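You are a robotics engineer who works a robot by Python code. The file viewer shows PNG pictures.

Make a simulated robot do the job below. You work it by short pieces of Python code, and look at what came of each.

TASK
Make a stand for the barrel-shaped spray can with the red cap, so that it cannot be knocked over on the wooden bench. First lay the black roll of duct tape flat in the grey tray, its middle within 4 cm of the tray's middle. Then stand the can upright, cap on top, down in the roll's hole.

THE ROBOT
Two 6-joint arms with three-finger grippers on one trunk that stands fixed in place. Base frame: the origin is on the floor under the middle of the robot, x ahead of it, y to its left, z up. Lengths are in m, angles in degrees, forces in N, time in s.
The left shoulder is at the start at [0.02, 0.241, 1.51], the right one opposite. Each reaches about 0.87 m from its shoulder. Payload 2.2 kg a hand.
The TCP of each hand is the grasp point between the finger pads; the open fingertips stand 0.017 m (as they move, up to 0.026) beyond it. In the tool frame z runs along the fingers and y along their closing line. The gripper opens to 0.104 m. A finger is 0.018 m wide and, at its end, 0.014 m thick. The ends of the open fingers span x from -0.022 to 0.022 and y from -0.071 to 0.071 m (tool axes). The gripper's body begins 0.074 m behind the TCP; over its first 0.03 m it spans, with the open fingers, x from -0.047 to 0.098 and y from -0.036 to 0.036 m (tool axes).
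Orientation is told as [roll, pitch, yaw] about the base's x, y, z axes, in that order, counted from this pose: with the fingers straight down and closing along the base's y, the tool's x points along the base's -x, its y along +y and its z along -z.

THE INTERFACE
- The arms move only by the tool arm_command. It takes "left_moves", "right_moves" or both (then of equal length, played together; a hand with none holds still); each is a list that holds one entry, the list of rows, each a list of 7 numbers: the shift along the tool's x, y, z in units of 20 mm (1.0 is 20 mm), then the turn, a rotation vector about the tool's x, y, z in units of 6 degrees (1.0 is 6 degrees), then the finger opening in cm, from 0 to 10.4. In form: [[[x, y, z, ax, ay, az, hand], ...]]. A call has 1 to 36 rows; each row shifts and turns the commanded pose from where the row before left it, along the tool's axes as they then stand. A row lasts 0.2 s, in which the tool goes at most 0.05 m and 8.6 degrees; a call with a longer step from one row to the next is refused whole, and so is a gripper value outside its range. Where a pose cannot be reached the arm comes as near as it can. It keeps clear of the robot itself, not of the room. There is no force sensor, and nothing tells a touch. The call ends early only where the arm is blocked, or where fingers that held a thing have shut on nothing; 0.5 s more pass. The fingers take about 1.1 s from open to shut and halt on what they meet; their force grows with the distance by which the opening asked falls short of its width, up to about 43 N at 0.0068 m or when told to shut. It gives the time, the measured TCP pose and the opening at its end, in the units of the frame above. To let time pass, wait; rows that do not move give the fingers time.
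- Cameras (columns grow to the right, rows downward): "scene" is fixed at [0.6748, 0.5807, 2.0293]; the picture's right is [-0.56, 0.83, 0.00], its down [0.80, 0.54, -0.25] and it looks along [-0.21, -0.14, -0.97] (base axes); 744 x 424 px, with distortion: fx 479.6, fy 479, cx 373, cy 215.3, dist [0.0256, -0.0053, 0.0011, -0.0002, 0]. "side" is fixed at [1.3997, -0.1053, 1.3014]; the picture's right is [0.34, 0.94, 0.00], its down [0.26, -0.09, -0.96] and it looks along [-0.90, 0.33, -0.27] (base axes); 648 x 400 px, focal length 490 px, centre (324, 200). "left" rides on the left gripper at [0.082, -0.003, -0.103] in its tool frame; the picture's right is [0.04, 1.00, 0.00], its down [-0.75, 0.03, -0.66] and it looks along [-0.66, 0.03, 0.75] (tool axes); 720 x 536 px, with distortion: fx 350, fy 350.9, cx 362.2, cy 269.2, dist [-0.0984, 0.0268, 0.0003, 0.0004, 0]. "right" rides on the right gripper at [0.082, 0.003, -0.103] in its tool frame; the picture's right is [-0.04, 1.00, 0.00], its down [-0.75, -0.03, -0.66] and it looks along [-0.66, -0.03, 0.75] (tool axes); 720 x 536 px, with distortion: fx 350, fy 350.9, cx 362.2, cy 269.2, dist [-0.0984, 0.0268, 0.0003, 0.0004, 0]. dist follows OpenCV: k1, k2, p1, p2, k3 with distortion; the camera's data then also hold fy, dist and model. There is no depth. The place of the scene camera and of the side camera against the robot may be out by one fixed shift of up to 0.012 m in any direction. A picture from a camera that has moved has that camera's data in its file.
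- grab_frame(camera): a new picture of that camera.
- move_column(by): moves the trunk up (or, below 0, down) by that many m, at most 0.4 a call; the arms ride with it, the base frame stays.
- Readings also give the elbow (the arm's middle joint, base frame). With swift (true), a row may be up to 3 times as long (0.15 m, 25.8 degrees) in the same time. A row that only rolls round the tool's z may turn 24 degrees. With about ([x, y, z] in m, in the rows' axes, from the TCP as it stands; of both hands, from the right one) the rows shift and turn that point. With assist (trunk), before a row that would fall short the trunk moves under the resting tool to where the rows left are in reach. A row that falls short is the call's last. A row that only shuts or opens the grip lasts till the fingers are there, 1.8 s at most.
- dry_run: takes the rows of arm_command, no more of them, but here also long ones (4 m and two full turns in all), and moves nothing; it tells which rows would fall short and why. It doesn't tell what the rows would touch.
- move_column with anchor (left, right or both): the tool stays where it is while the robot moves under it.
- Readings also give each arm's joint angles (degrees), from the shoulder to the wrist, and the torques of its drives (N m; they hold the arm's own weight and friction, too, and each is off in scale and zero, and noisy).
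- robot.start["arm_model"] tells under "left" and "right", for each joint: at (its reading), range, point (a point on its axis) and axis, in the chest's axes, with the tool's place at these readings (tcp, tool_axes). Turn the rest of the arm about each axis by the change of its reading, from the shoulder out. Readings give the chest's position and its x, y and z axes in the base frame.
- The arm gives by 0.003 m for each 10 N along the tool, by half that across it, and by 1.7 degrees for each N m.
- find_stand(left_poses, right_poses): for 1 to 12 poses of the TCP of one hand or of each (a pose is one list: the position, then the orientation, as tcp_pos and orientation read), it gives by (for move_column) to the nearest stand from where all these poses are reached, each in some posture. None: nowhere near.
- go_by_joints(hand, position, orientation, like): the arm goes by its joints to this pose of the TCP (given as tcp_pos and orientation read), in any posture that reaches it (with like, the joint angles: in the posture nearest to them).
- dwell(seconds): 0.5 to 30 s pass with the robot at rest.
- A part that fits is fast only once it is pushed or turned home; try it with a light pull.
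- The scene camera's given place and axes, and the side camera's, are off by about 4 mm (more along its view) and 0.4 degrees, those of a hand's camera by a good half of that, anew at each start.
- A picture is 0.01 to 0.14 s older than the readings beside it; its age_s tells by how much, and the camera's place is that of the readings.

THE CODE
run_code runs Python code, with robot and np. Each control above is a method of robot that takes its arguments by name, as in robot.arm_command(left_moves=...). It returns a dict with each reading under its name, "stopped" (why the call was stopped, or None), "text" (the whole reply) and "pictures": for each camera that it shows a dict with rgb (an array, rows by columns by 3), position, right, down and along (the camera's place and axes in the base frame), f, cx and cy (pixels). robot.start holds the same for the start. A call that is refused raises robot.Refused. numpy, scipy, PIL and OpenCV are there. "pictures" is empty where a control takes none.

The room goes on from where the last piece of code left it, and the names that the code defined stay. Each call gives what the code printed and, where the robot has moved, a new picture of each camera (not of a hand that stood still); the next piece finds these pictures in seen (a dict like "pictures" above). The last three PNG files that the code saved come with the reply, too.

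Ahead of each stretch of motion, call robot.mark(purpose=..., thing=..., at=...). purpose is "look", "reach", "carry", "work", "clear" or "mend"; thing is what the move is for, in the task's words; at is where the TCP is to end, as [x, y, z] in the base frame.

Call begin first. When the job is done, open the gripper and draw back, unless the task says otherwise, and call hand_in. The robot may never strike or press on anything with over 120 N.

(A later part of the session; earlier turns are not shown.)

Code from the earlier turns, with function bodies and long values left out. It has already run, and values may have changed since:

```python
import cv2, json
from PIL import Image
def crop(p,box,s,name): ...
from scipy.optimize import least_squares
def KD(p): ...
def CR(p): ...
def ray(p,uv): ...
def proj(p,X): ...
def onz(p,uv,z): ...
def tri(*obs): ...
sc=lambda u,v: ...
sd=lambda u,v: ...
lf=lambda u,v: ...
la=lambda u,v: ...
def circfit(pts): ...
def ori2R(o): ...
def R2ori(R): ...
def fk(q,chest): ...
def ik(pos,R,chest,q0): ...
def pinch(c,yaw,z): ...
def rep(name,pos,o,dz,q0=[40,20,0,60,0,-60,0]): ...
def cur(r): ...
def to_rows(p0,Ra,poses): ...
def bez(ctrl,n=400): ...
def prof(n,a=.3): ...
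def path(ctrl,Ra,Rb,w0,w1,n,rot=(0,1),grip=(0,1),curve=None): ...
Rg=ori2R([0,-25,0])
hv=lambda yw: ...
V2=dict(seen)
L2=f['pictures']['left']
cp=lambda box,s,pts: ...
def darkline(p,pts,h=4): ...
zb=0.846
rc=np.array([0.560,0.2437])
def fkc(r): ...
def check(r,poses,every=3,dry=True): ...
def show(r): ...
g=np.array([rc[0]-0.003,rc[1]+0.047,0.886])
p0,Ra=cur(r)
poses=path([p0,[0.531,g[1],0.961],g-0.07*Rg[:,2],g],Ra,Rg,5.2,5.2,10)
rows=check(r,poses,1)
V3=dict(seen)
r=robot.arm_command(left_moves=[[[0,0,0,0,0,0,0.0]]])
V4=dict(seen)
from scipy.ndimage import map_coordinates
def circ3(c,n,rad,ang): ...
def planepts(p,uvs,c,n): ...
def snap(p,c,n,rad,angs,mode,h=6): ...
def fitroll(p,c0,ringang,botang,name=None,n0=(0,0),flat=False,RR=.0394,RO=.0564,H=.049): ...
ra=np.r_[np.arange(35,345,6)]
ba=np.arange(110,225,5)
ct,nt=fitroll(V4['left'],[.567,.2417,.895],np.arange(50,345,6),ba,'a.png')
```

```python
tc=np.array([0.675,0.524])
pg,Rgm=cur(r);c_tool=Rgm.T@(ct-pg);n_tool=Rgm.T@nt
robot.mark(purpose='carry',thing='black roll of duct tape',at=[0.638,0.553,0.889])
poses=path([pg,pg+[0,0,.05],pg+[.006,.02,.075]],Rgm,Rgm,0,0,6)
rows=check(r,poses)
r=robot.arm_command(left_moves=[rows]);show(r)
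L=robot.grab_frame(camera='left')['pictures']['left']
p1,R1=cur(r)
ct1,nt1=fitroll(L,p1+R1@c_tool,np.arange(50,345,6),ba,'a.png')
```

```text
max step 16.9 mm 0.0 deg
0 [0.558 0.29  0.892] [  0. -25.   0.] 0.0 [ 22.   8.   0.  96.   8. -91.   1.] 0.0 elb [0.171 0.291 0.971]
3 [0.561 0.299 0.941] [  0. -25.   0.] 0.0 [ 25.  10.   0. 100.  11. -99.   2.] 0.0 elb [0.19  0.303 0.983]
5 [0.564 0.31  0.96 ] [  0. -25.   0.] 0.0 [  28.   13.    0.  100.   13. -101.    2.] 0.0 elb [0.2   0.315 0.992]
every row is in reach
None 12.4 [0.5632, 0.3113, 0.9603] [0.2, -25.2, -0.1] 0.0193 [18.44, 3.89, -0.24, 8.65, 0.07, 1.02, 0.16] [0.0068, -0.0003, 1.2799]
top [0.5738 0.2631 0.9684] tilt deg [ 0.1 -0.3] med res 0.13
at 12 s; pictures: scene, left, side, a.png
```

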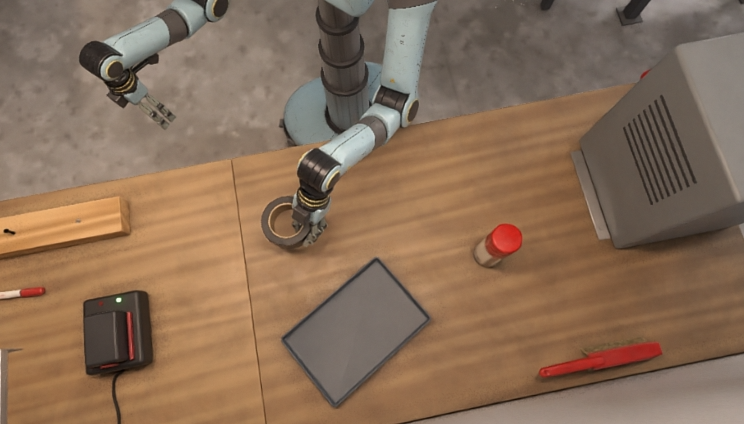

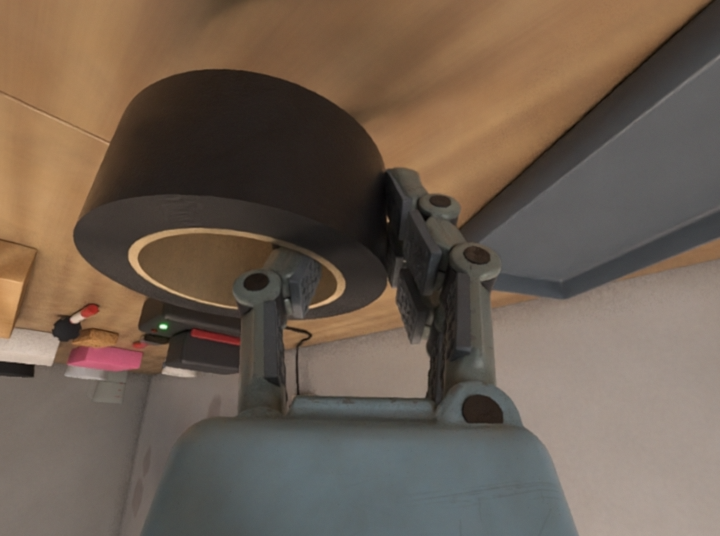

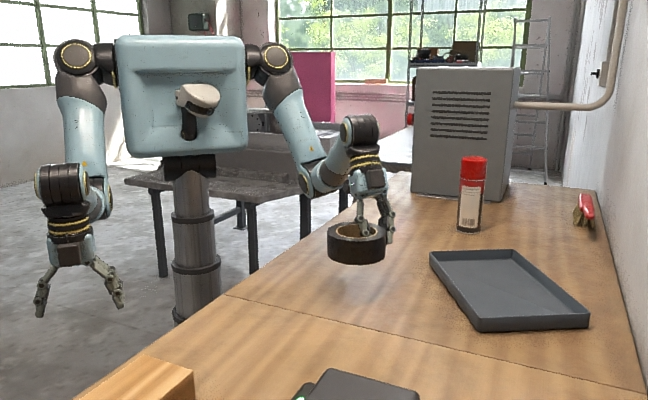

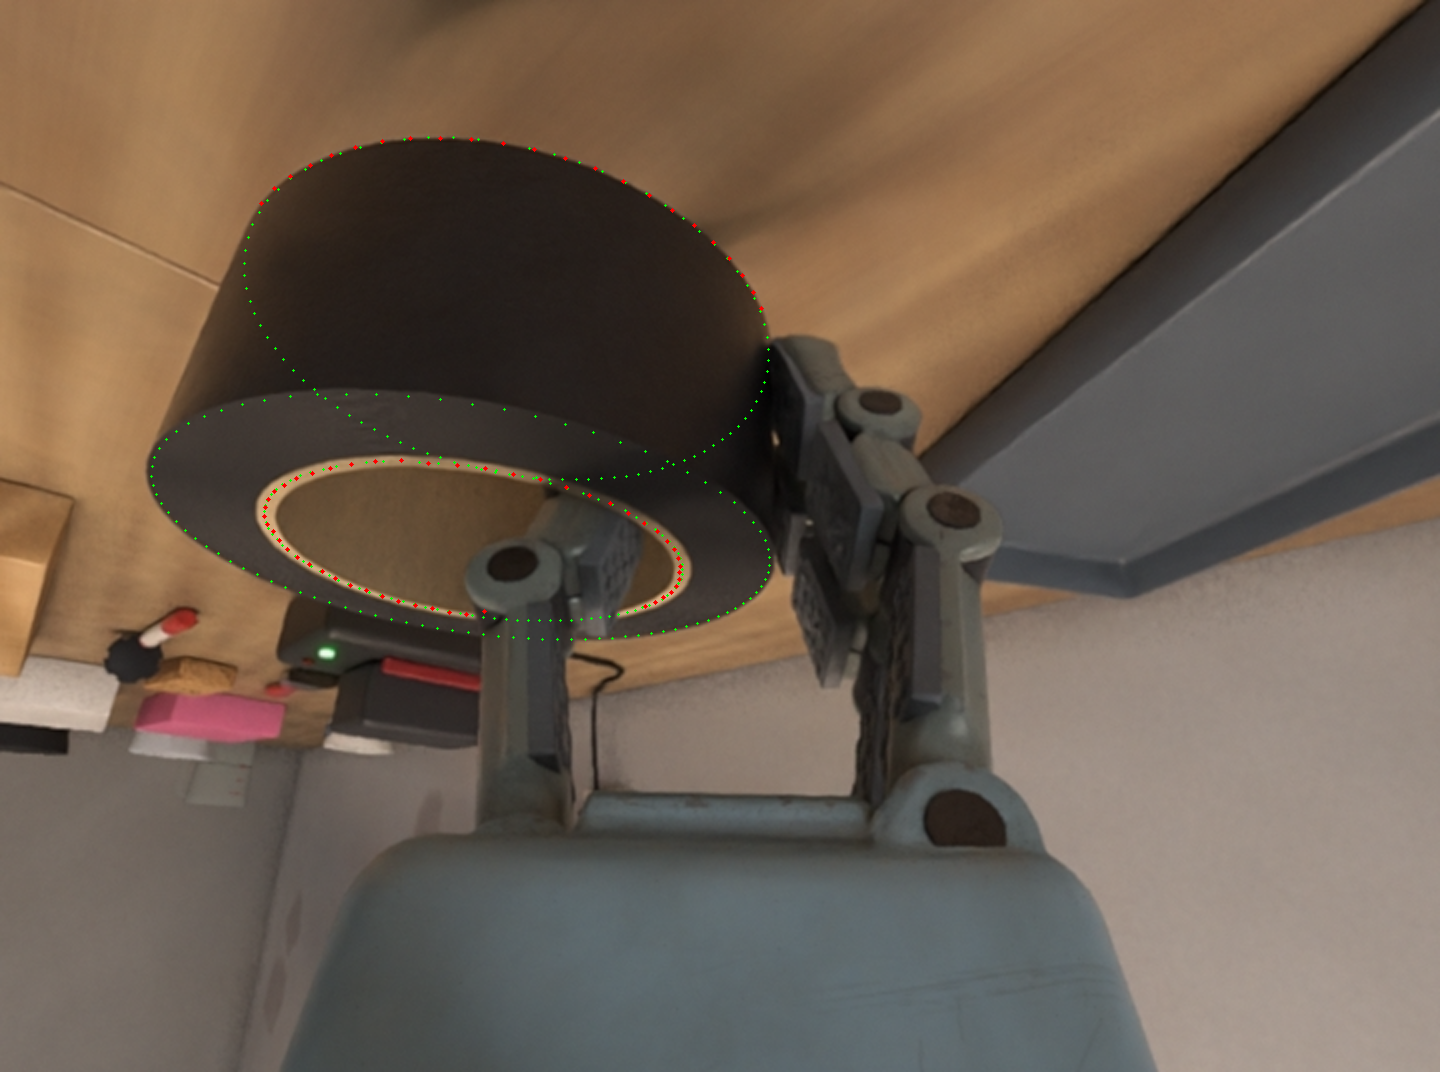

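```python
def zon(p,uv,xy):
    o,d=ray(p,uv);t=((np.array(xy)-o[:2])@d[:2])/(d[:2]@d[:2]);return (o+t*d)[2]
print('outer wall',zon(*sd(1279,692),(0.8425,0.5894))-zon(*sd(1275,753),(0.8425,0.5894)),'inner wall',zon(*sd(972,438),(0.5605,0.6643))-zon(*sd(968,474),(0.5625,0.6603)))
Rp=ori2R([0,-25,35])
pl=np.r_[tc,0]-Rp@c_tool;pl[2]=pg[2]+0.003
print(pl)
ab=pl+[0,0,.012]
poses=path([p1,p1+(pl-p1)*[.5,.5,0]+[0,0,.005],[pl[0],pl[1],.965],[pl[0],pl[1],.95],ab],R1,Rp,0,0,14,rot=(0,.8))
rows=check(r,poses,1)
robot.mark(purpose='carry',thing='black roll of duct tape',at=[float(x) for x in pl])
r=robot.arm_command(left_moves=[rows]);show(r)
L=robot.grab_frame(camera='left')['pictures']['left']
p1,R1=cur(r)
ct1,nt1=fitroll(L,p1+R1@c_tool,np.arange(50,345,6)+35,ba+35)
```

```text
outer wall 0.029018905860444866 inner wall 0.020682472096805737
[0.64038699 0.55624582 0.8885    ]
max step 26.9 mm 4.0 deg
0 [0.565 0.316 0.96 ] [  0. -25.   1.] 0.0 [  27.   13.    0.  100.   13. -100.    3.] 0.0 elb [0.199 0.32  0.992]
1 [0.569 0.33  0.961] [  0. -25.   3.] 0.0 [  28.   15.    0.   98.   14. -100.    4.] 0.0 elb [0.202 0.329 0.997]
2 [0.575 0.35  0.962] [  0. -25.   6.] 0.0 [ 29.  17.   0.  96.  14. -99.   7.] 0.0 elb [0.205 0.341 1.003]
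3 [0.583 0.375 0.962] [  0. -25.  10.] 0.0 [ 31.  19.   0.  93.  15. -97.   9.] 0.0 elb [0.21  0.354 1.011]
4 [0.591 0.4   0.963] [  0. -25.  14.] 0.0 [ 32.  21.   0.  89.  15. -96.  12.] 0.0 elb [0.216 0.366 1.02 ]
5 [0.599 0.426 0.963] [  0. -25.  18.] 0.0 [ 34.  23.   0.  85.  15. -94.  14.] 0.0 elb [0.222 0.376 1.03 ]
6 [0.607 0.452 0.962] [  0. -25.  22.] 0.0 [ 36.  25.   0.  81.  15. -92.  16.] 0.0 elb [0.229 0.384 1.04 ]
7 [0.616 0.477 0.961] [  0. -25.  26.] 0.0 [ 39.  26.   0.  75.  14. -90.  17.] 0.0 elb [0.237 0.39  1.052]
8 [0.624 0.503 0.958] [  0. -25.  30.] 0.0 [ 41.  27.   0.  69.  13. -87.  19.] 0.0 elb [0.246 0.395 1.064]
9 [0.631 0.528 0.953] [  0. -25.  34.] 0.0 [ 45.  27.   0.  62.  12. -84.  20.] 0.0 elb [0.257 0.398 1.077]
10 [0.638 0.549 0.939] [ -0. -25.  35.] 0.0 [ 47.  28.   0.  55.  11. -79.  19.] 0.0 elb [0.264 0.4   1.089]
11 [0.64  0.556 0.92 ] [ -0. -25.  35.] 0.0 [ 48.  27.   0.  50.  11. -75.  18.] 0.0 elb [0.267 0.399 1.091]
12 [0.64  0.556 0.905] [ -0. -25.  35.] 0.0 [ 48.  27.   0.  48.  11. -73.  18.] 0.0 elb [0.268 0.397 1.09 ]
13 [0.64  0.556 0.9  ] [ -0. -25.  35.] 0.0 [ 48.  27.   0.  47.  11. -72.  18.] 0.0 elb [0.268 0.396 1.089]
every row is in reach
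None 15.5 [0.6418, 0.5573, 0.9003] [0.2, -25.0, 35.2] 0.0193 [22.81, 7.54, -0.08, 8.99, -0.25, 0.89, 0.13] [0.0068, 0.0, 1.2799]
top [0.6759 0.5214 0.9083] tilt deg [ 0.5 -0. ] med res 0.23
at 16 s; pictures: scene, left, side
```

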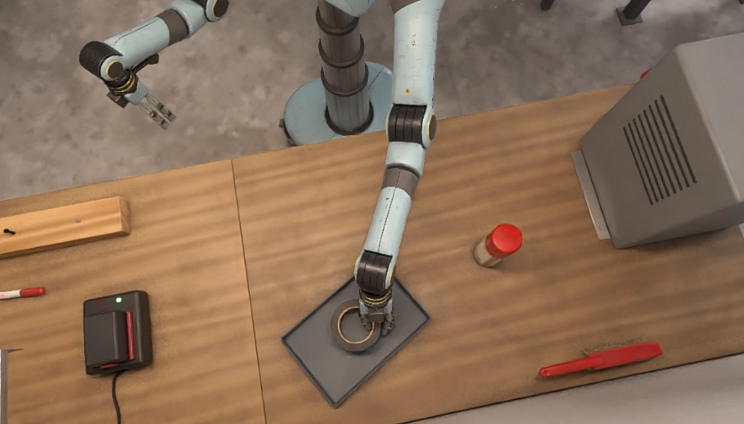

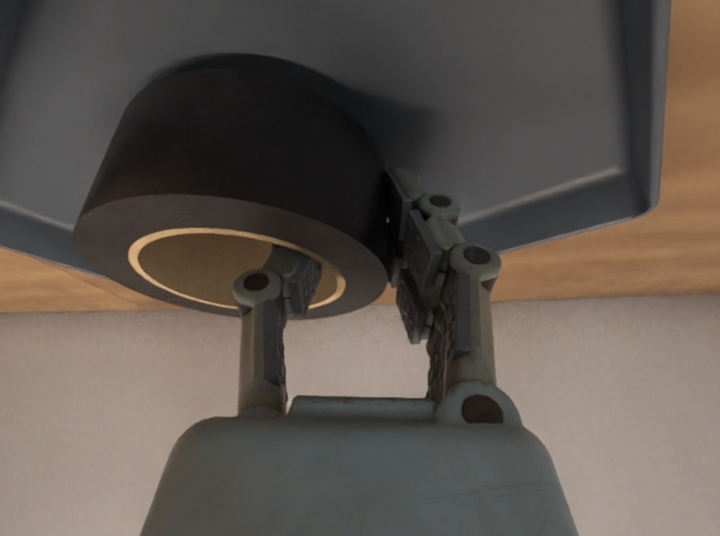

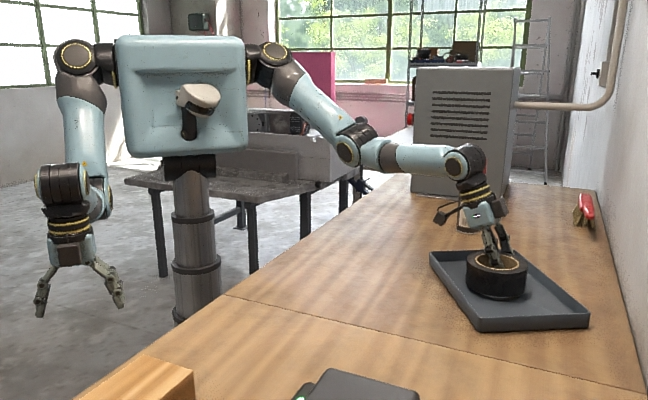

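```python
V5=dict(seen)
poses=path([p1,p1+[0,0,-.010]],R1,R1,0,0,3)
r=robot.arm_command(left_moves=[to_rows(p1,R1,poses)]);show(r)
L=robot.grab_frame(camera='left')['pictures']['left']
p1,R1=cur(r)
ct1,nt1=fitroll(L,p1+R1@c_tool,np.arange(50,345,6)+35,ba+35)
crop(robot.grab_frame(camera='side')['pictures']['side'],(420,190,600,340),6,'c.png')
```

```text
None 16.4 [0.6407, 0.5569, 0.8909] [-0.2, -24.9, 35.3] 0.0193 [23.36, 8.26, -0.47, 9.07, -0.23, 0.95, 0.01] [0.0068, -0.0001, 1.2799]
top [0.6752 0.5225 0.9008] tilt deg [0.4 0.3] med res 0.22
at 16 s; pictures: scene, left, side, c.png
```

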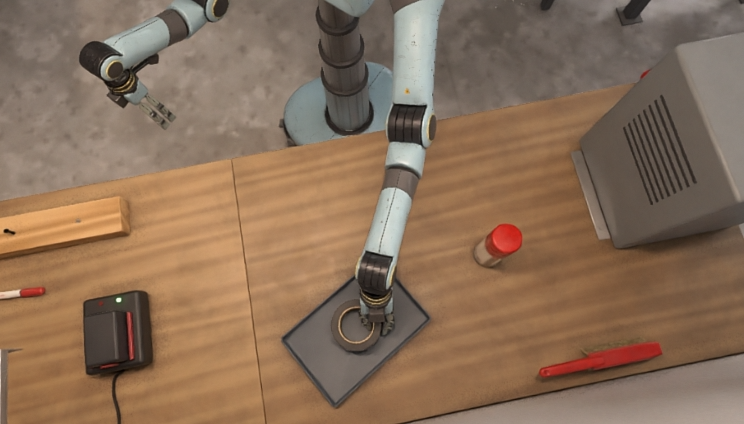

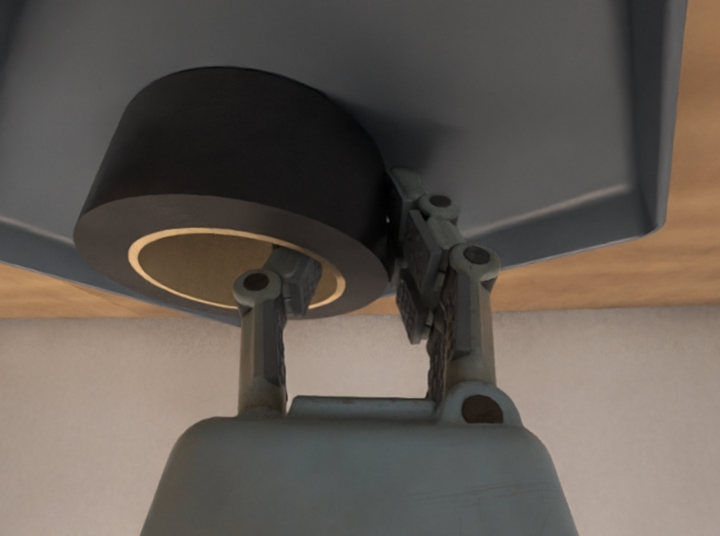

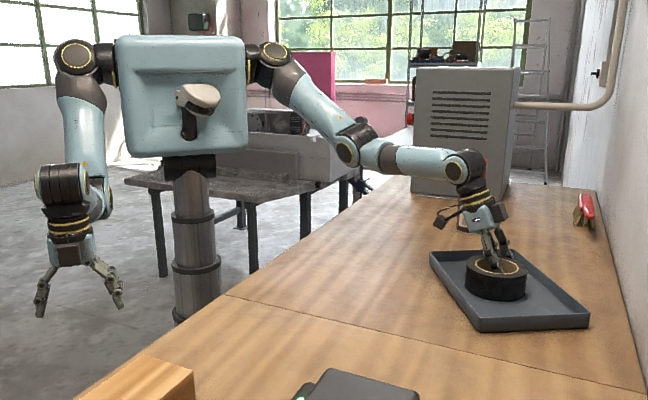

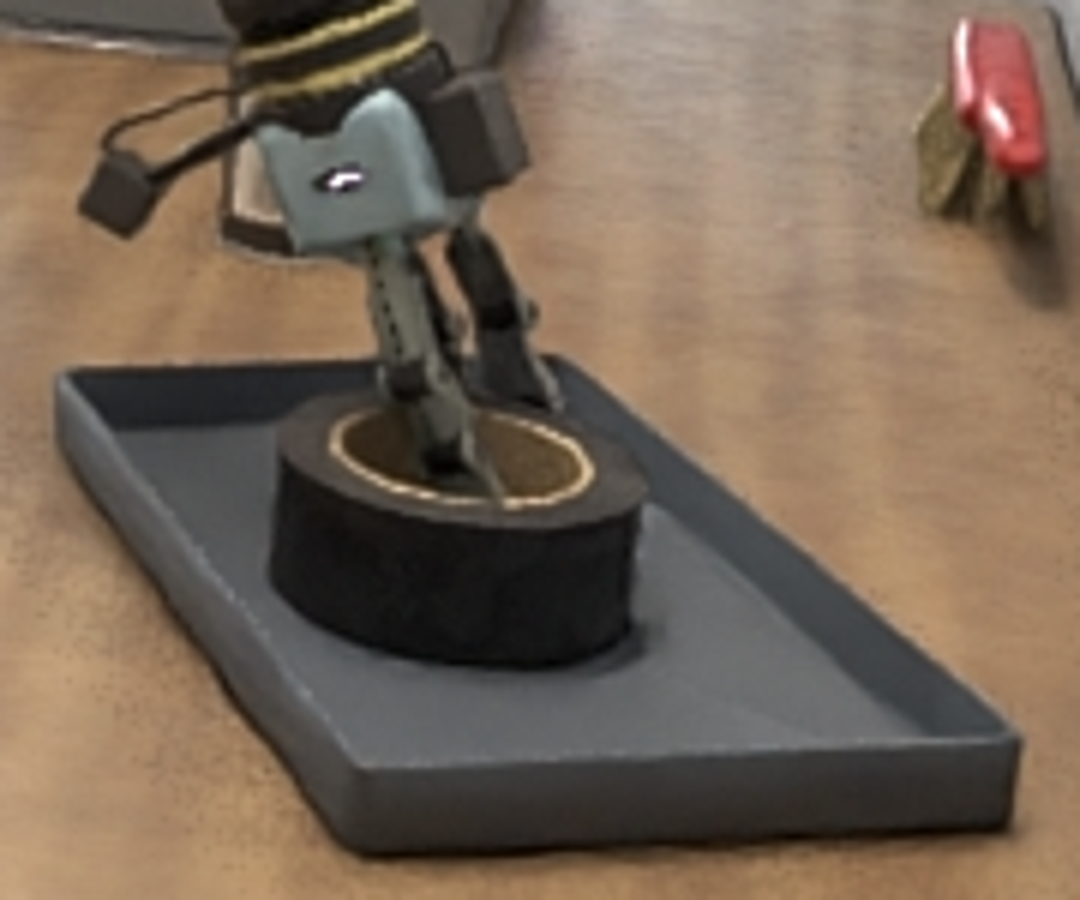

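```python
r=robot.arm_command(left_moves=[to_rows(p1,R1,[(p1+[0,0,-.0022],R1,0)])]);show(r)
robot.mark(purpose='clear',thing='black roll of duct tape',at=[0.617,0.541,0.955])
r=robot.arm_command(left_moves=[[[0,0,0,0,0,0,4.8]]]);show(r)
V6={c:robot.grab_frame(camera=c)['pictures'][c] for c in ('left','scene','side')}
ct2,nt2=fitroll(V6['left'],ct1-[0,0,.002],np.arange(50,345,6)+35,ba+35,'a.png')
crop(V6['scene'],(465,215,535,275),14,'b.png')
crop(V2['side'],(445,148,500,240),11,'c.png')
```

```text
None 16.9 [0.6387, 0.5553, 0.889] [-0.2, -24.9, 35.3] 0.0193 [23.37, 7.62, -0.22, 8.9, -0.23, 0.96, 0.1] [0.0068, 0.0, 1.2799]
None 17.8 [0.6389, 0.5548, 0.889] [-0.1, -24.9, 35.3] 0.0478 [21.11, 7.91, 0.14, 8.16, -0.22, 0.59, 0.11] [0.0066, -0.0003, 1.28]
top [0.6753 0.5227 0.8975] tilt deg [0.3 0. ] med res 0.16
at 18 s; pictures: scene, left, side, a.png, b.png, c.png
```

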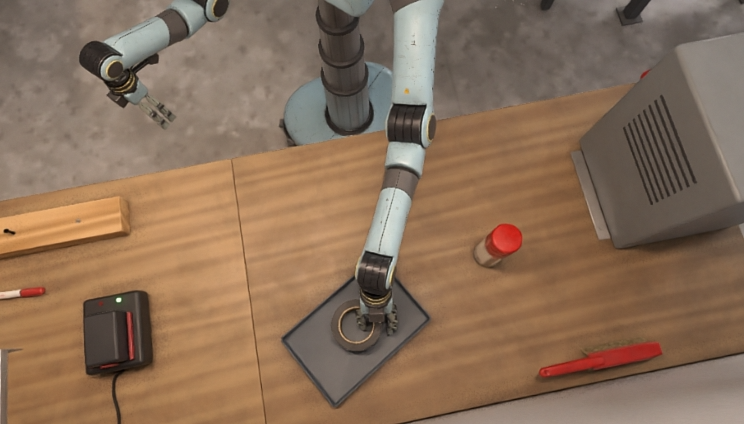

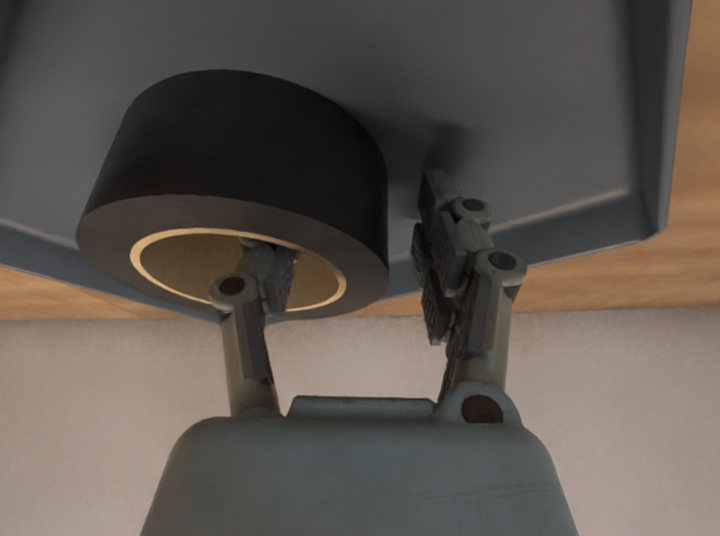

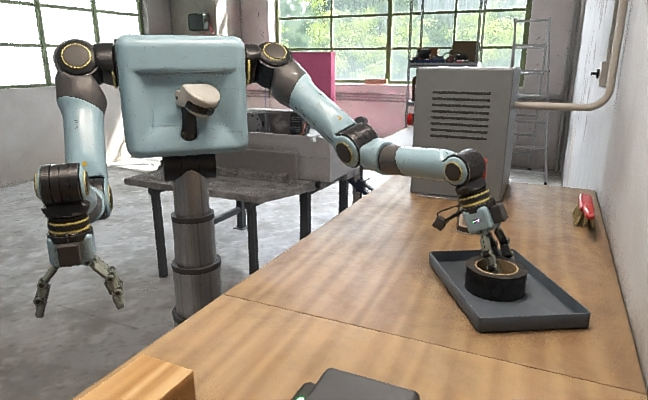

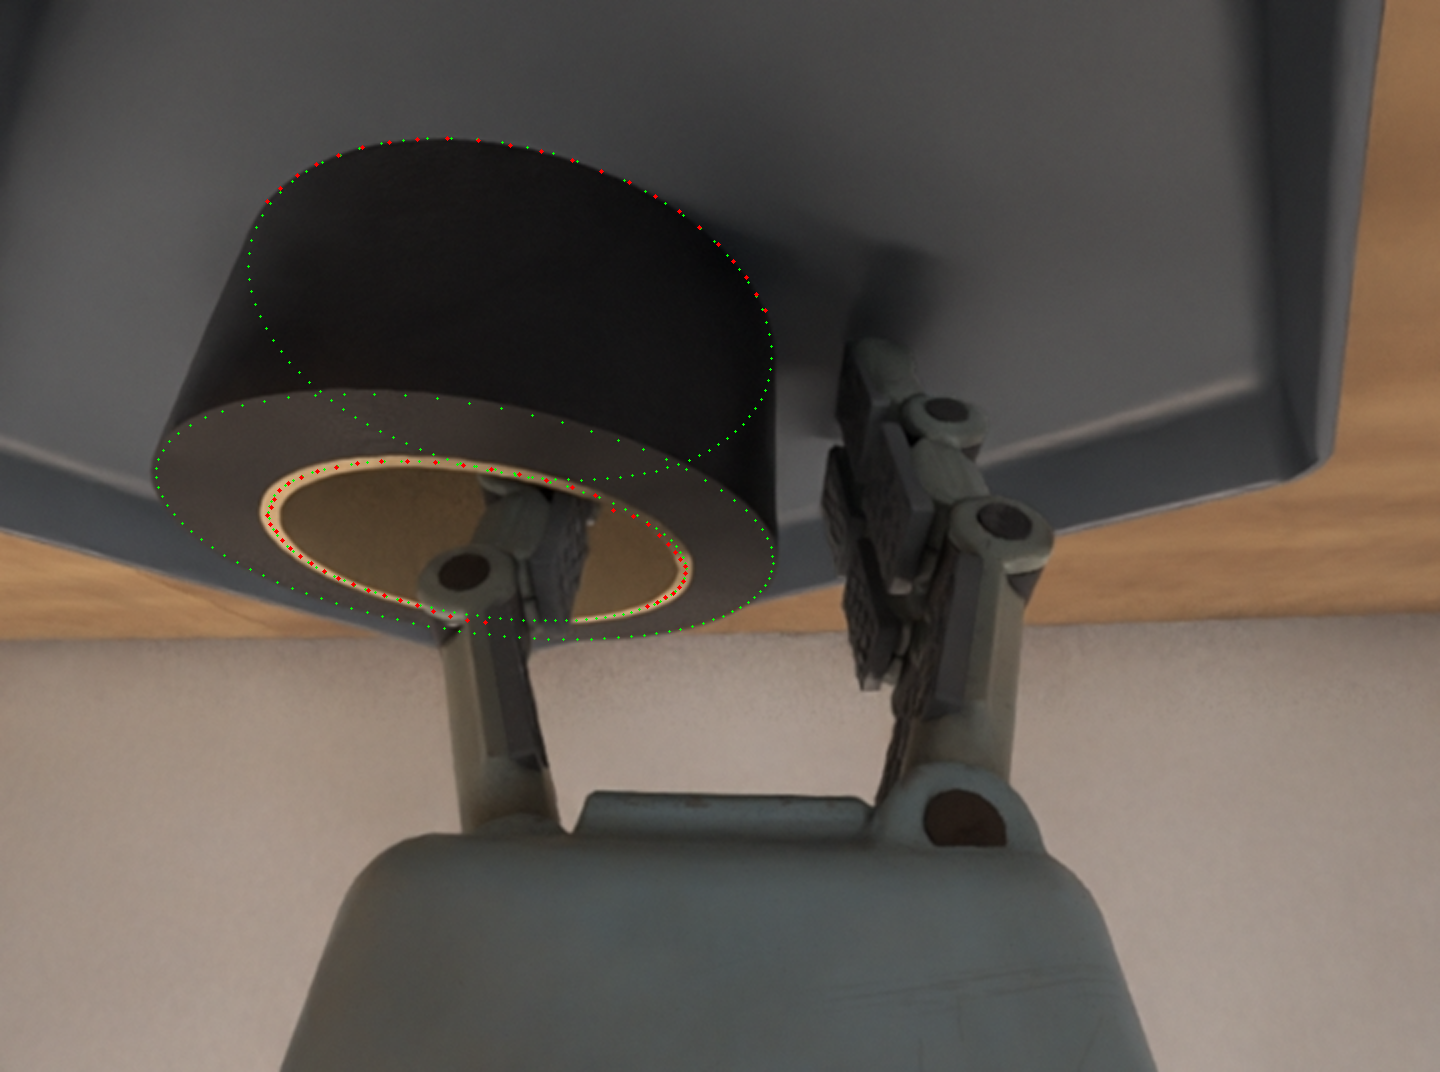

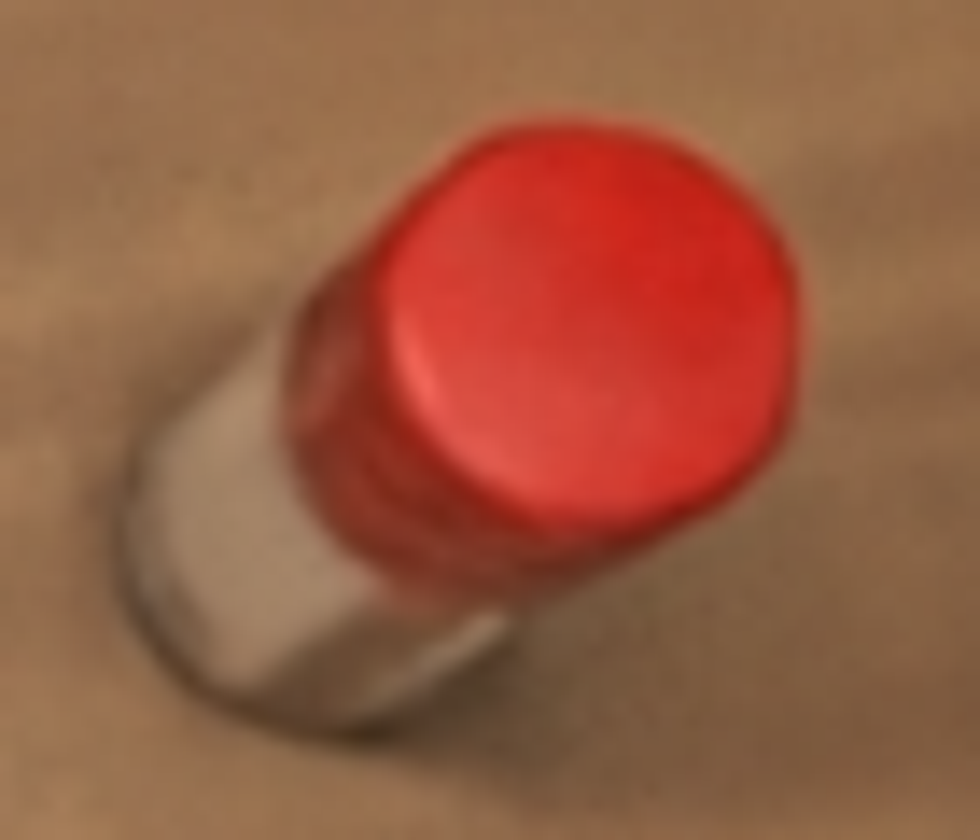

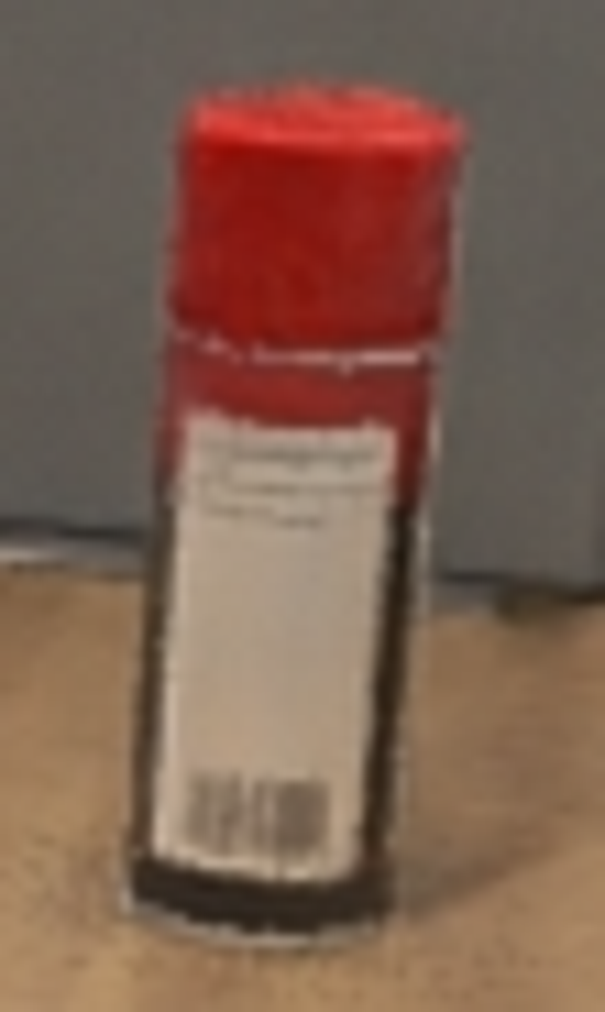

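```python
hole=ct2.copy()
print('can bottom, hand cam',circfit([onz(*lf(*q),zb) for q in [(778,250),(771,215),(778,178),(800,139),(840,104),(880,89),(915,87)]]))
top_sc=cp((465,215),14,[(590,322)])[0];top_sd=cp((445,148),11,[(323,118)])[0]
print('top',tri((V6['scene'],top_sc),(V2['side'],top_sd)))
xy=(0.350,0.6945)
print('heights',[round(zon(V2['side'],q,xy),4) for q in cp((445,148),11,[(323,118),(303,333),(258,905)])])
a,b=cp((445,148),11,[(152,560),(422,560)]);o,d1=ray(V2['side'],a);_,d2=ray(V2['side'],b)
print('dia',abs(np.arctan2(d1[1],d1[0])-np.arctan2(d2[1],d2[0]))*np.linalg.norm(np.array(xy)-o[:2]))
cc=np.array([0.351,0.689])
YC=82;PC=-70
Rc_=ori2R([0,PC,YC]);gc=np.array([*cc,zb+0.118])
prec=gc-0.105*hv(YC)+[0,0,.015]
p1,R1=cur(r)
up=p1-0.058*(R1[:,2]*.6+np.array([0,0,-1])*.4)
# one flowing curve: out of the hole, then across to the can
curve=np.r_[np.linspace(p1,up,60)[:-1],bez([up,up+(up-p1)*.6,[0.50,0.535,.99],[0.36,0.53,.985],prec])]
Ltot=np.linalg.norm(np.diff(curve,axis=0),axis=1).sum();s0=0.06/Ltot
poses=path(None,R1,Rc_,4.8,10.4,18,rot=(s0,.97),grip=(s0+.03,.75),curve=curve)
rows=check(r,poses,1)
Rq=ori2R([0,PC,35]);ov=np.array([hole[0],hole[1],gc[2]+.068])
more=path([prec,gc],Rc_,Rc_,10.4,10.4,4)+path([gc,gc+[0,0,.06],gc+[.05,-.03,.085],ov+[-.05,0.02,.02],ov],Rc_,Rq,6,6,14,rot=(.15,.95))
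_=check(r,poses+more,2)
```

```text
can bottom, hand cam (array([0.3526, 0.6907, 0.033 ]), np.float64(0.0004))
top (array([0.3493, 0.6945, 1.0543]), [0.002, 0.002])
heights [np.float64(1.0547), np.float64(1.0022), np.float64(0.8568)]
dia 0.06266842515698123
max step 26.4 mm 5.6 deg
0 [0.638 0.554 0.893] [ -0. -25.  35.] 4.8 [ 47.  27.   0.  47.  11. -71.  18.] 0.0 elb [0.266 0.395 1.086]
1 [0.636 0.553 0.903] [ -0. -25.  35.] 4.8 [ 46.  27.   0.  50.  11. -74.  19.] 0.0 elb [0.262 0.397 1.084]
2 [0.632 0.55  0.92 ] [ -0. -25.  35.] 4.8 [ 45.  28.   0.  54.  12. -77.  19.] 0.0 elb [0.258 0.401 1.081]
3 [0.627 0.547 0.942] [ -0. -25.  35.] 4.8 [ 45.  29.   0.  59.  13. -81.  20.] 0.0 elb [0.254 0.405 1.08 ]
4 [0.611 0.543 0.96 ] [  1. -28.  38.] 5.0 [ 40.  30.   0.  69.  11. -85.  25.] 0.0 elb [0.236 0.41  1.065]
5 [0.586 0.541 0.969] [  3. -32.  41.] 5.8 [ 34.  31.   0.  80.   8. -88.  32.] 0.0 elb [0.211 0.416 1.048]
6 [0.561 0.54  0.974] [  4. -36.  44.] 6.5 [ 29.  32.   0.  88.   5. -90.  38.] 0.0 elb [0.186 0.422 1.034]
7 [0.535 0.539 0.978] [  5. -39.  47.] 7.2 [ 23.  33.   0.  95.   1. -92.  44.] 0.0 elb [0.162 0.427 1.023]
8 [0.508 0.539 0.981] [  6. -44.  50.] 7.9 [ 19.  34.   0. 101.  -3. -94.  49.] 0.0 elb [0.139 0.43  1.015]
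9 [0.482 0.539 0.982] [  7. -48.  54.] 8.6 [ 14.  34.   0. 107.  -8. -96.  54.] 0.0 elb [0.117 0.433 1.009]
10 [0.456 0.541 0.984] [  7. -52.  57.] 9.3 [  9.  34.   0. 111. -13. -97.  58.] 0.0 elb [0.095 0.435 1.004]
11 [0.429 0.543 0.984] [  7. -56.  61.] 10.0 [  5.  35.   0. 114. -18. -99.  63.] 0.0 elb [0.074 0.436 1.   ]
12 [0.403 0.547 0.984] [  7. -60.  66.] 10.4 [   1.   35.    0.  117.  -24. -100.   68.] 0.0 elb [0.054 0.438 0.998]
13 [0.379 0.554 0.983] [  5. -64.  71.] 10.4 [  -3.   36.    0.  118.  -28. -101.   72.] 0.0 elb [0.035 0.441 0.999]
14 [0.358 0.562 0.982] [  3. -67.  76.] 10.4 [  -6.   37.    0.  119.  -31. -102.   77.] 0.0 elb [0.02  0.446 1.003]
15 [0.345 0.573 0.98 ] [  1. -69.  81.] 10.4 [  -8.   38.    0.  118.  -33. -103.   81.] 0.0 elb [0.01  0.453 1.009]
16 [0.338 0.582 0.979] [ -0. -70.  82.] 10.4 [ -10.   41.    0.  118.  -31. -103.   84.] 0.0 elb [0.004 0.465 1.019]
17 [0.336 0.585 0.979] [ -0. -70.  82.] 10.4 [ -10.   42.    0.  118.  -30. -103.   85.] 0.0 elb [0.003 0.47  1.023]
every row is in reach
max step 36.5 mm 5.6 deg
0 [0.638 0.554 0.893] [ -0. -25.  35.] 4.8 [ 47.  27.   0.  47.  11. -71.  18.] 0.0 elb [0.266 0.395 1.086]
2 [0.632 0.55  0.92 ] [ -0. -25.  35.] 4.8 [ 45.  28.   0.  54.  12. -77.  19.] 0.0 elb [0.258 0.401 1.081]
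4 [0.611 0.543 0.96 ] [  1. -28.  38.] 5.0 [ 40.  30.   0.  69.  11. -85.  25.] 0.0 elb [0.236 0.41  1.065]
6 [0.561 0.54  0.974] [  4. -36.  44.] 6.5 [ 29.  32.   0.  88.   5. -90.  38.] 0.0 elb [0.186 0.422 1.034]
8 [0.508 0.539 0.981] [  6. -44.  50.] 7.9 [ 19.  34.   0. 101.  -3. -94.  49.] 0.0 elb [0.139 0.43  1.015]
10 [0.456 0.541 0.984] [  7. -52.  57.] 9.3 [  9.  34.   0. 111. -13. -97.  58.] 0.0 elb [0.095 0.435 1.004]
12 [0.403 0.547 0.984] [  7. -60.  66.] 10.4 [   1.   35.    0.  117.  -24. -100.   68.] 0.0 elb [0.054 0.438 0.998]
14 [0.358 0.562 0.982] [  3. -67.  76.] 10.4 [  -6.   37.    0.  119.  -31. -102.   77.] 0.0 elb [0.02  0.446 1.003]
16 [0.338 0.582 0.979] [ -0. -70.  82.] 10.4 [ -10.   41.    0.  118.  -31. -103.   84.] 0.0 elb [0.004 0.465 1.019]
18 [0.339 0.604 0.976] [ -0. -70.  82.] 10.4 [ -11.   45.    0.  116.  -26. -102.   88.] 0.0 elb [0.003 0.485 1.038]
20 [0.348 0.67  0.967] [ -0. -70.  82.] 10.4 [-12.  55.   0. 106. -17. -93.  96.] 0.0 elb [0.009 0.521 1.08 ]
22 [0.351 0.689 0.971] [ -0. -70.  82.] 6.0 [-12.  58.   0. 104. -14. -91.  97.] 0.0 elb [0.012 0.531 1.094]
24 [0.373 0.676 1.01 ] [ -0. -70.  82.] 6.0 [ -6.  57.   0. 106. -13. -96.  91.] 0.0 elb [0.032 0.53  1.092]
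26 [0.433 0.644 1.033] [  0. -70.  72.] 6.0 [  3.  50.   0. 107. -18. -90.  77.] 0.0 elb [0.061 0.503 1.059]
28 [0.497 0.611 1.041] [ -0. -70.  61.] 6.0 [ 11.  41.   0. 104. -21. -80.  65.] 0.0 elb [0.096 0.467 1.03 ]
30 [0.562 0.577 1.044] [  0. -70.  51.] 6.0 [ 18.  34.   0.  98. -20. -69.  54.] 0.0 elb [0.134 0.433 1.015]
32 [0.626 0.546 1.041] [  0. -70.  40.] 6.0 [ 25.  28.   0.  90. -17. -58.  44.] 0.0 elb [0.172 0.403 1.013]
34 [0.669 0.525 1.034] [  0. -70.  35.] 6.0 [ 30.  24.   0.  82. -16. -51.  39.] 0.0 elb [0.202 0.381 1.019]
35 [0.675 0.523 1.032] [  0. -70.  35.] 6.0 [ 31.  23.   0.  81. -17. -51.  39.] 0.0 elb [0.207 0.376 1.02 ]
every row is in reach
at 18 s; pictures: scene, side
```

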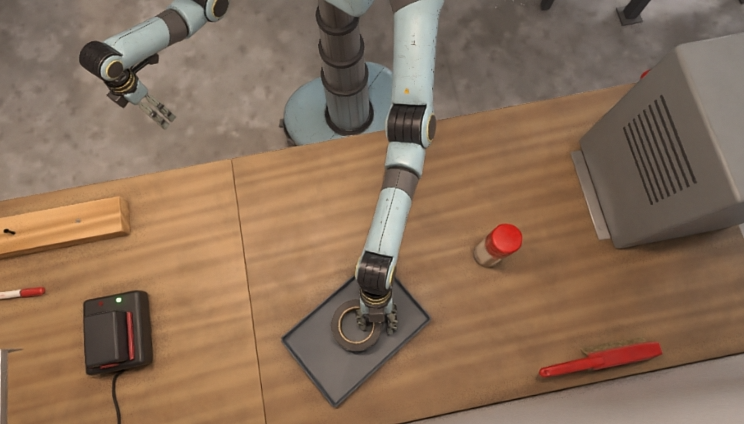

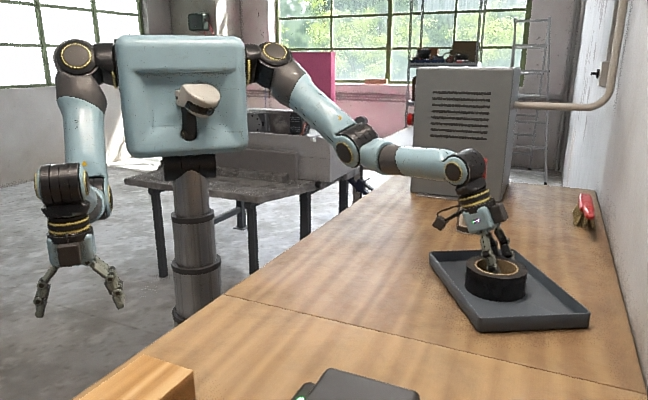

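```python
cc=np.array([0.352,0.690]);gc=np.array([*cc,zb+0.118]);prec=gc-0.105*hv(YC)+[0,0,.008]
poses=path([p1,[0.632,0.550,0.925],[0.617,0.541,0.955]],R1,R1,4.8,4.8,5)
r=robot.arm_command(left_moves=[to_rows(p1,R1,poses)]);show(r)
if r['stopped'] is None:
    p1,R1=cur(r)
    poses=path([p1,[0.52,0.535,.985],[0.37,0.53,.98],prec],R1,Rc_,4.8,10.4,15,rot=(0,.97),grip=(.08,.7))
    rows=check(r,poses,3)
    robot.mark(purpose='reach',thing='spray can with the red cap',at=[float(x) for x in gc])
    r=robot.arm_command(left_moves=[rows]);show(r)
```

```text
None 19.3 [0.6161, 0.5434, 0.9537] [-0.1, -24.9, 35.3] 0.0478 [20.41, 7.78, -0.19, 7.79, -0.36, 0.68, 0.02] [0.0065, -0.0001, 1.2799]
max step 25.1 mm 5.6 deg
0 [0.612 0.543 0.955] [  0. -26.  36.] 4.8 [ 41.  30.   0.  67.  14. -85.  23.] 0.0 elb [0.239 0.413 1.07 ]
3 [0.558 0.539 0.968] [  4. -34.  43.] 5.9 [ 28.  33.   0.  88.   7. -90.  37.] 0.0 elb [0.182 0.426 1.035]
6 [0.484 0.539 0.976] [  7. -46.  52.] 8.2 [ 14.  35.   0. 106.  -6. -95.  53.] 0.0 elb [0.115 0.436 1.01 ]
9 [0.409 0.547 0.978] [  7. -58.  64.] 10.4 [  1.  35.   0. 116. -21. -99.  67.] 0.0 elb [0.055 0.439 0.999]
12 [0.348 0.573 0.974] [  1. -69.  79.] 10.4 [  -8.   38.    0.  118.  -32. -102.   81.] 0.0 elb [0.01  0.451 1.007]
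14 [0.337 0.586 0.972] [ -0. -70.  82.] 10.4 [ -10.   41.    0.  117.  -31. -102.   85.] 0.0 elb [0.002 0.465 1.019]
every row is in reach
None 22.7 [0.3408, 0.5847, 0.9713] [-0.1, -70.1, 81.8] 0.1039 [7.39, 10.12, 0.08, 5.84, -1.58, -0.01, -0.01] [0.0064, -0.0003, 1.2799]
at 23 s; pictures: scene, left, side
```

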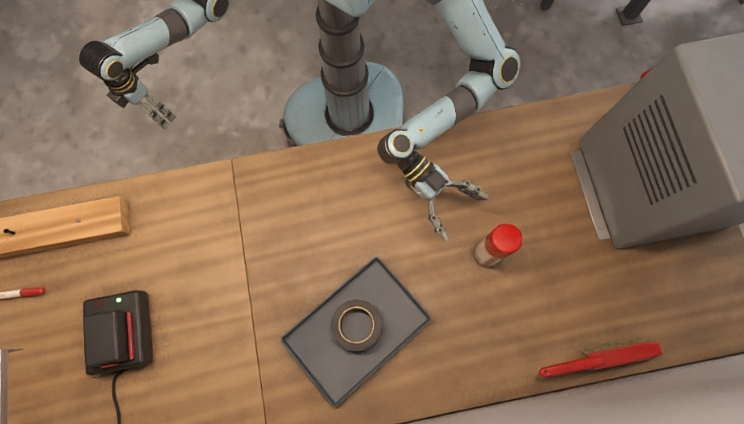

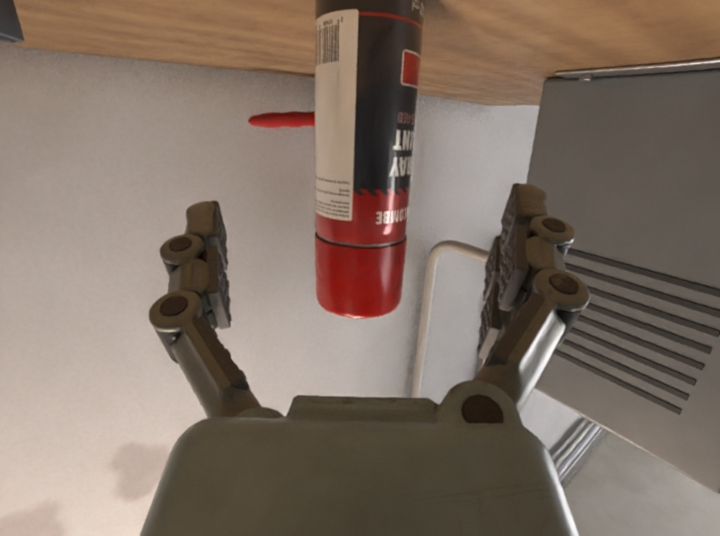

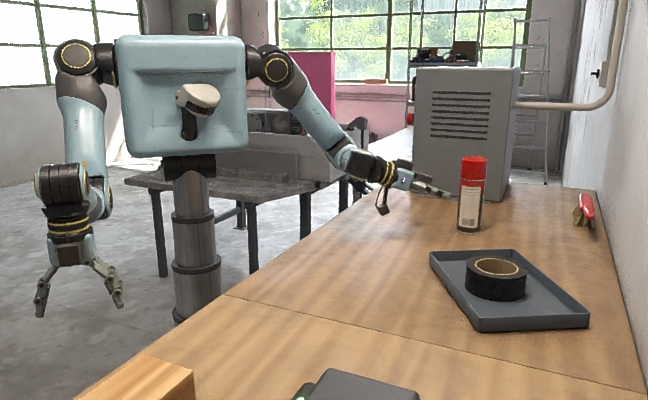

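```python
def grab(c,n=1):
    fs=[robot.grab_frame(camera=c)['pictures'][c] for _ in range(n)]
    p=dict(fs[-1]);p['rgb']=np.mean([f['rgb'] for f in fs],0).round().astype(np.uint8);return p
V7={c:grab(c,3) for c in ('left','scene','side')}
def sil(p,c,n,rad,hs,side):
    o=np.array(p['position']);v=o-c;v=v-(v@n)*n;D=np.linalg.norm(v);a=v/D;b=np.cross(n,a)
    ca=rad/D;m=ca*a+side*np.sqrt(1-ca*ca)*b
    return c+rad*m+np.array(hs)[:,None]*n,m
def snapsil(p,c,n,rad,hs,side,h):
    X,m=sil(p,c,n,rad,hs,side);U=proj(p,X);T=proj(p,X+.001*n)-U;N=np.c_[T[:,1],-T[:,0]];N/=np.linalg.norm(N,axis=1)[:,None]
    G=cv2.GaussianBlur(p['rgb'].astype(np.float32),(0,0),.7);s=np.arange(-h,h+.01,.1);out=[]
    for u,mm in zip(U,N):
        if not(2<u[1]<G.shape[0]-2): continue
        xy=u+s[:,None]*mm
        gsum=sum(np.gradient(map_coordinates(G[...,k],[xy[:,1],xy[:,0]],order=3,prefilter=False))**2 for k in range(3))
        out.append(xy[np.argmax(gsum)])
    return np.array(out)
def rays(p,uvs):
    K,D=KD(p);nn=cv2.undistortPointsIter(np.array(uvs,float)[:,None],K,D,None,None,(3,50,1e-9))[:,0]
    return np.c_[nn,np.ones(len(nn))]@CR(p)
def fitcan(p,c0,hs,rad=.0325,name=None,hh=(8,4,2.5),n0=(0,0)):
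    x=np.r_[c0[:2],n0];z=c0[2]
    cn=lambda x:(np.r_[x[:2],z],np.r_[x[2:],1]/np.linalg.norm(np.r_[x[2:],1]))
    for h in hh:
        c,n=cn(x);E=np.vstack([snapsil(p,c,n,rad,hs,s,h) for s in (1,-1)]);d=rays(p,E)
        def f(x):
            c,n=cn(x);k=np.cross(d,n);k/=np.linalg.norm(k,axis=1)[:,None]
            return (np.abs(k@(c-p['position']))-rad)*1000
        s=least_squares(f,x,loss='cauchy',f_scale=.3,x_scale=[.001,.001,.01,.01]);x=s.x
    if name:
        im=cv2.resize(p['rgb'],None,fx=2,fy=2,interpolation=cv2.INTER_CUBIC)
        for u in E: cv2.circle(im,(int(u[0]*2+1),int(u[1]*2+1)),2,(0,255,0),-1)
        Image.fromarray(im).save(name)
    print('axis',cn(x)[0].round(4),'tilt',np.degrees(x[2:]).round(2),'res',np.median(np.abs(s.fun)).round(2))
    return cn(x)
for rad in (.032,.0325,.033):
    fitcan(V7['left'],gc,np.arange(-.10,.028,.004),rad,'a.png')
# fixed cameras against the hand's measure of the roll
def ringflat(p,c0,angs=np.arange(0,360,8)):
    c=np.array(c0,float);n=np.array([0,0,1.])
    for h in (4,2.5,1.5):
        A=snap(p,c,n,.0394,angs,'ridge',h);Q=planepts(p,A,c,n)
        s=least_squares(lambda q:(np.linalg.norm(Q[:,:2]-q[:2],axis=1)-q[2])*1000,[*c[:2],.0394],loss='cauchy',f_scale=1);c[:2]=s.x[:2]
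    return s.x.round(4)
print('ring scene',ringflat(V7['scene'],onz(V7['scene'],(356,325),hole[2])),'ring side',ringflat(V7['side'],onz(V7['side'],(497,266),hole[2])))
crop(V7['scene'],(275,250,440,415),6,'b.png')
crop(V7['side'],(450,240,545,315),10,'c.png')
```

```text
axis [0.3554 0.7028 0.964 ] tilt [0.36 3.05] res 0.16
axis [0.3559 0.7066 0.964 ] tilt [0.37 3.29] res 0.17
axis [0.3564 0.7103 0.964 ] tilt [0.35 3.03] res 0.16
ring scene [0.6687 0.529  0.0397] ring side [0.6509 0.5388 0.0403]
at 23 s; pictures: a.png, b.png, c.png
```

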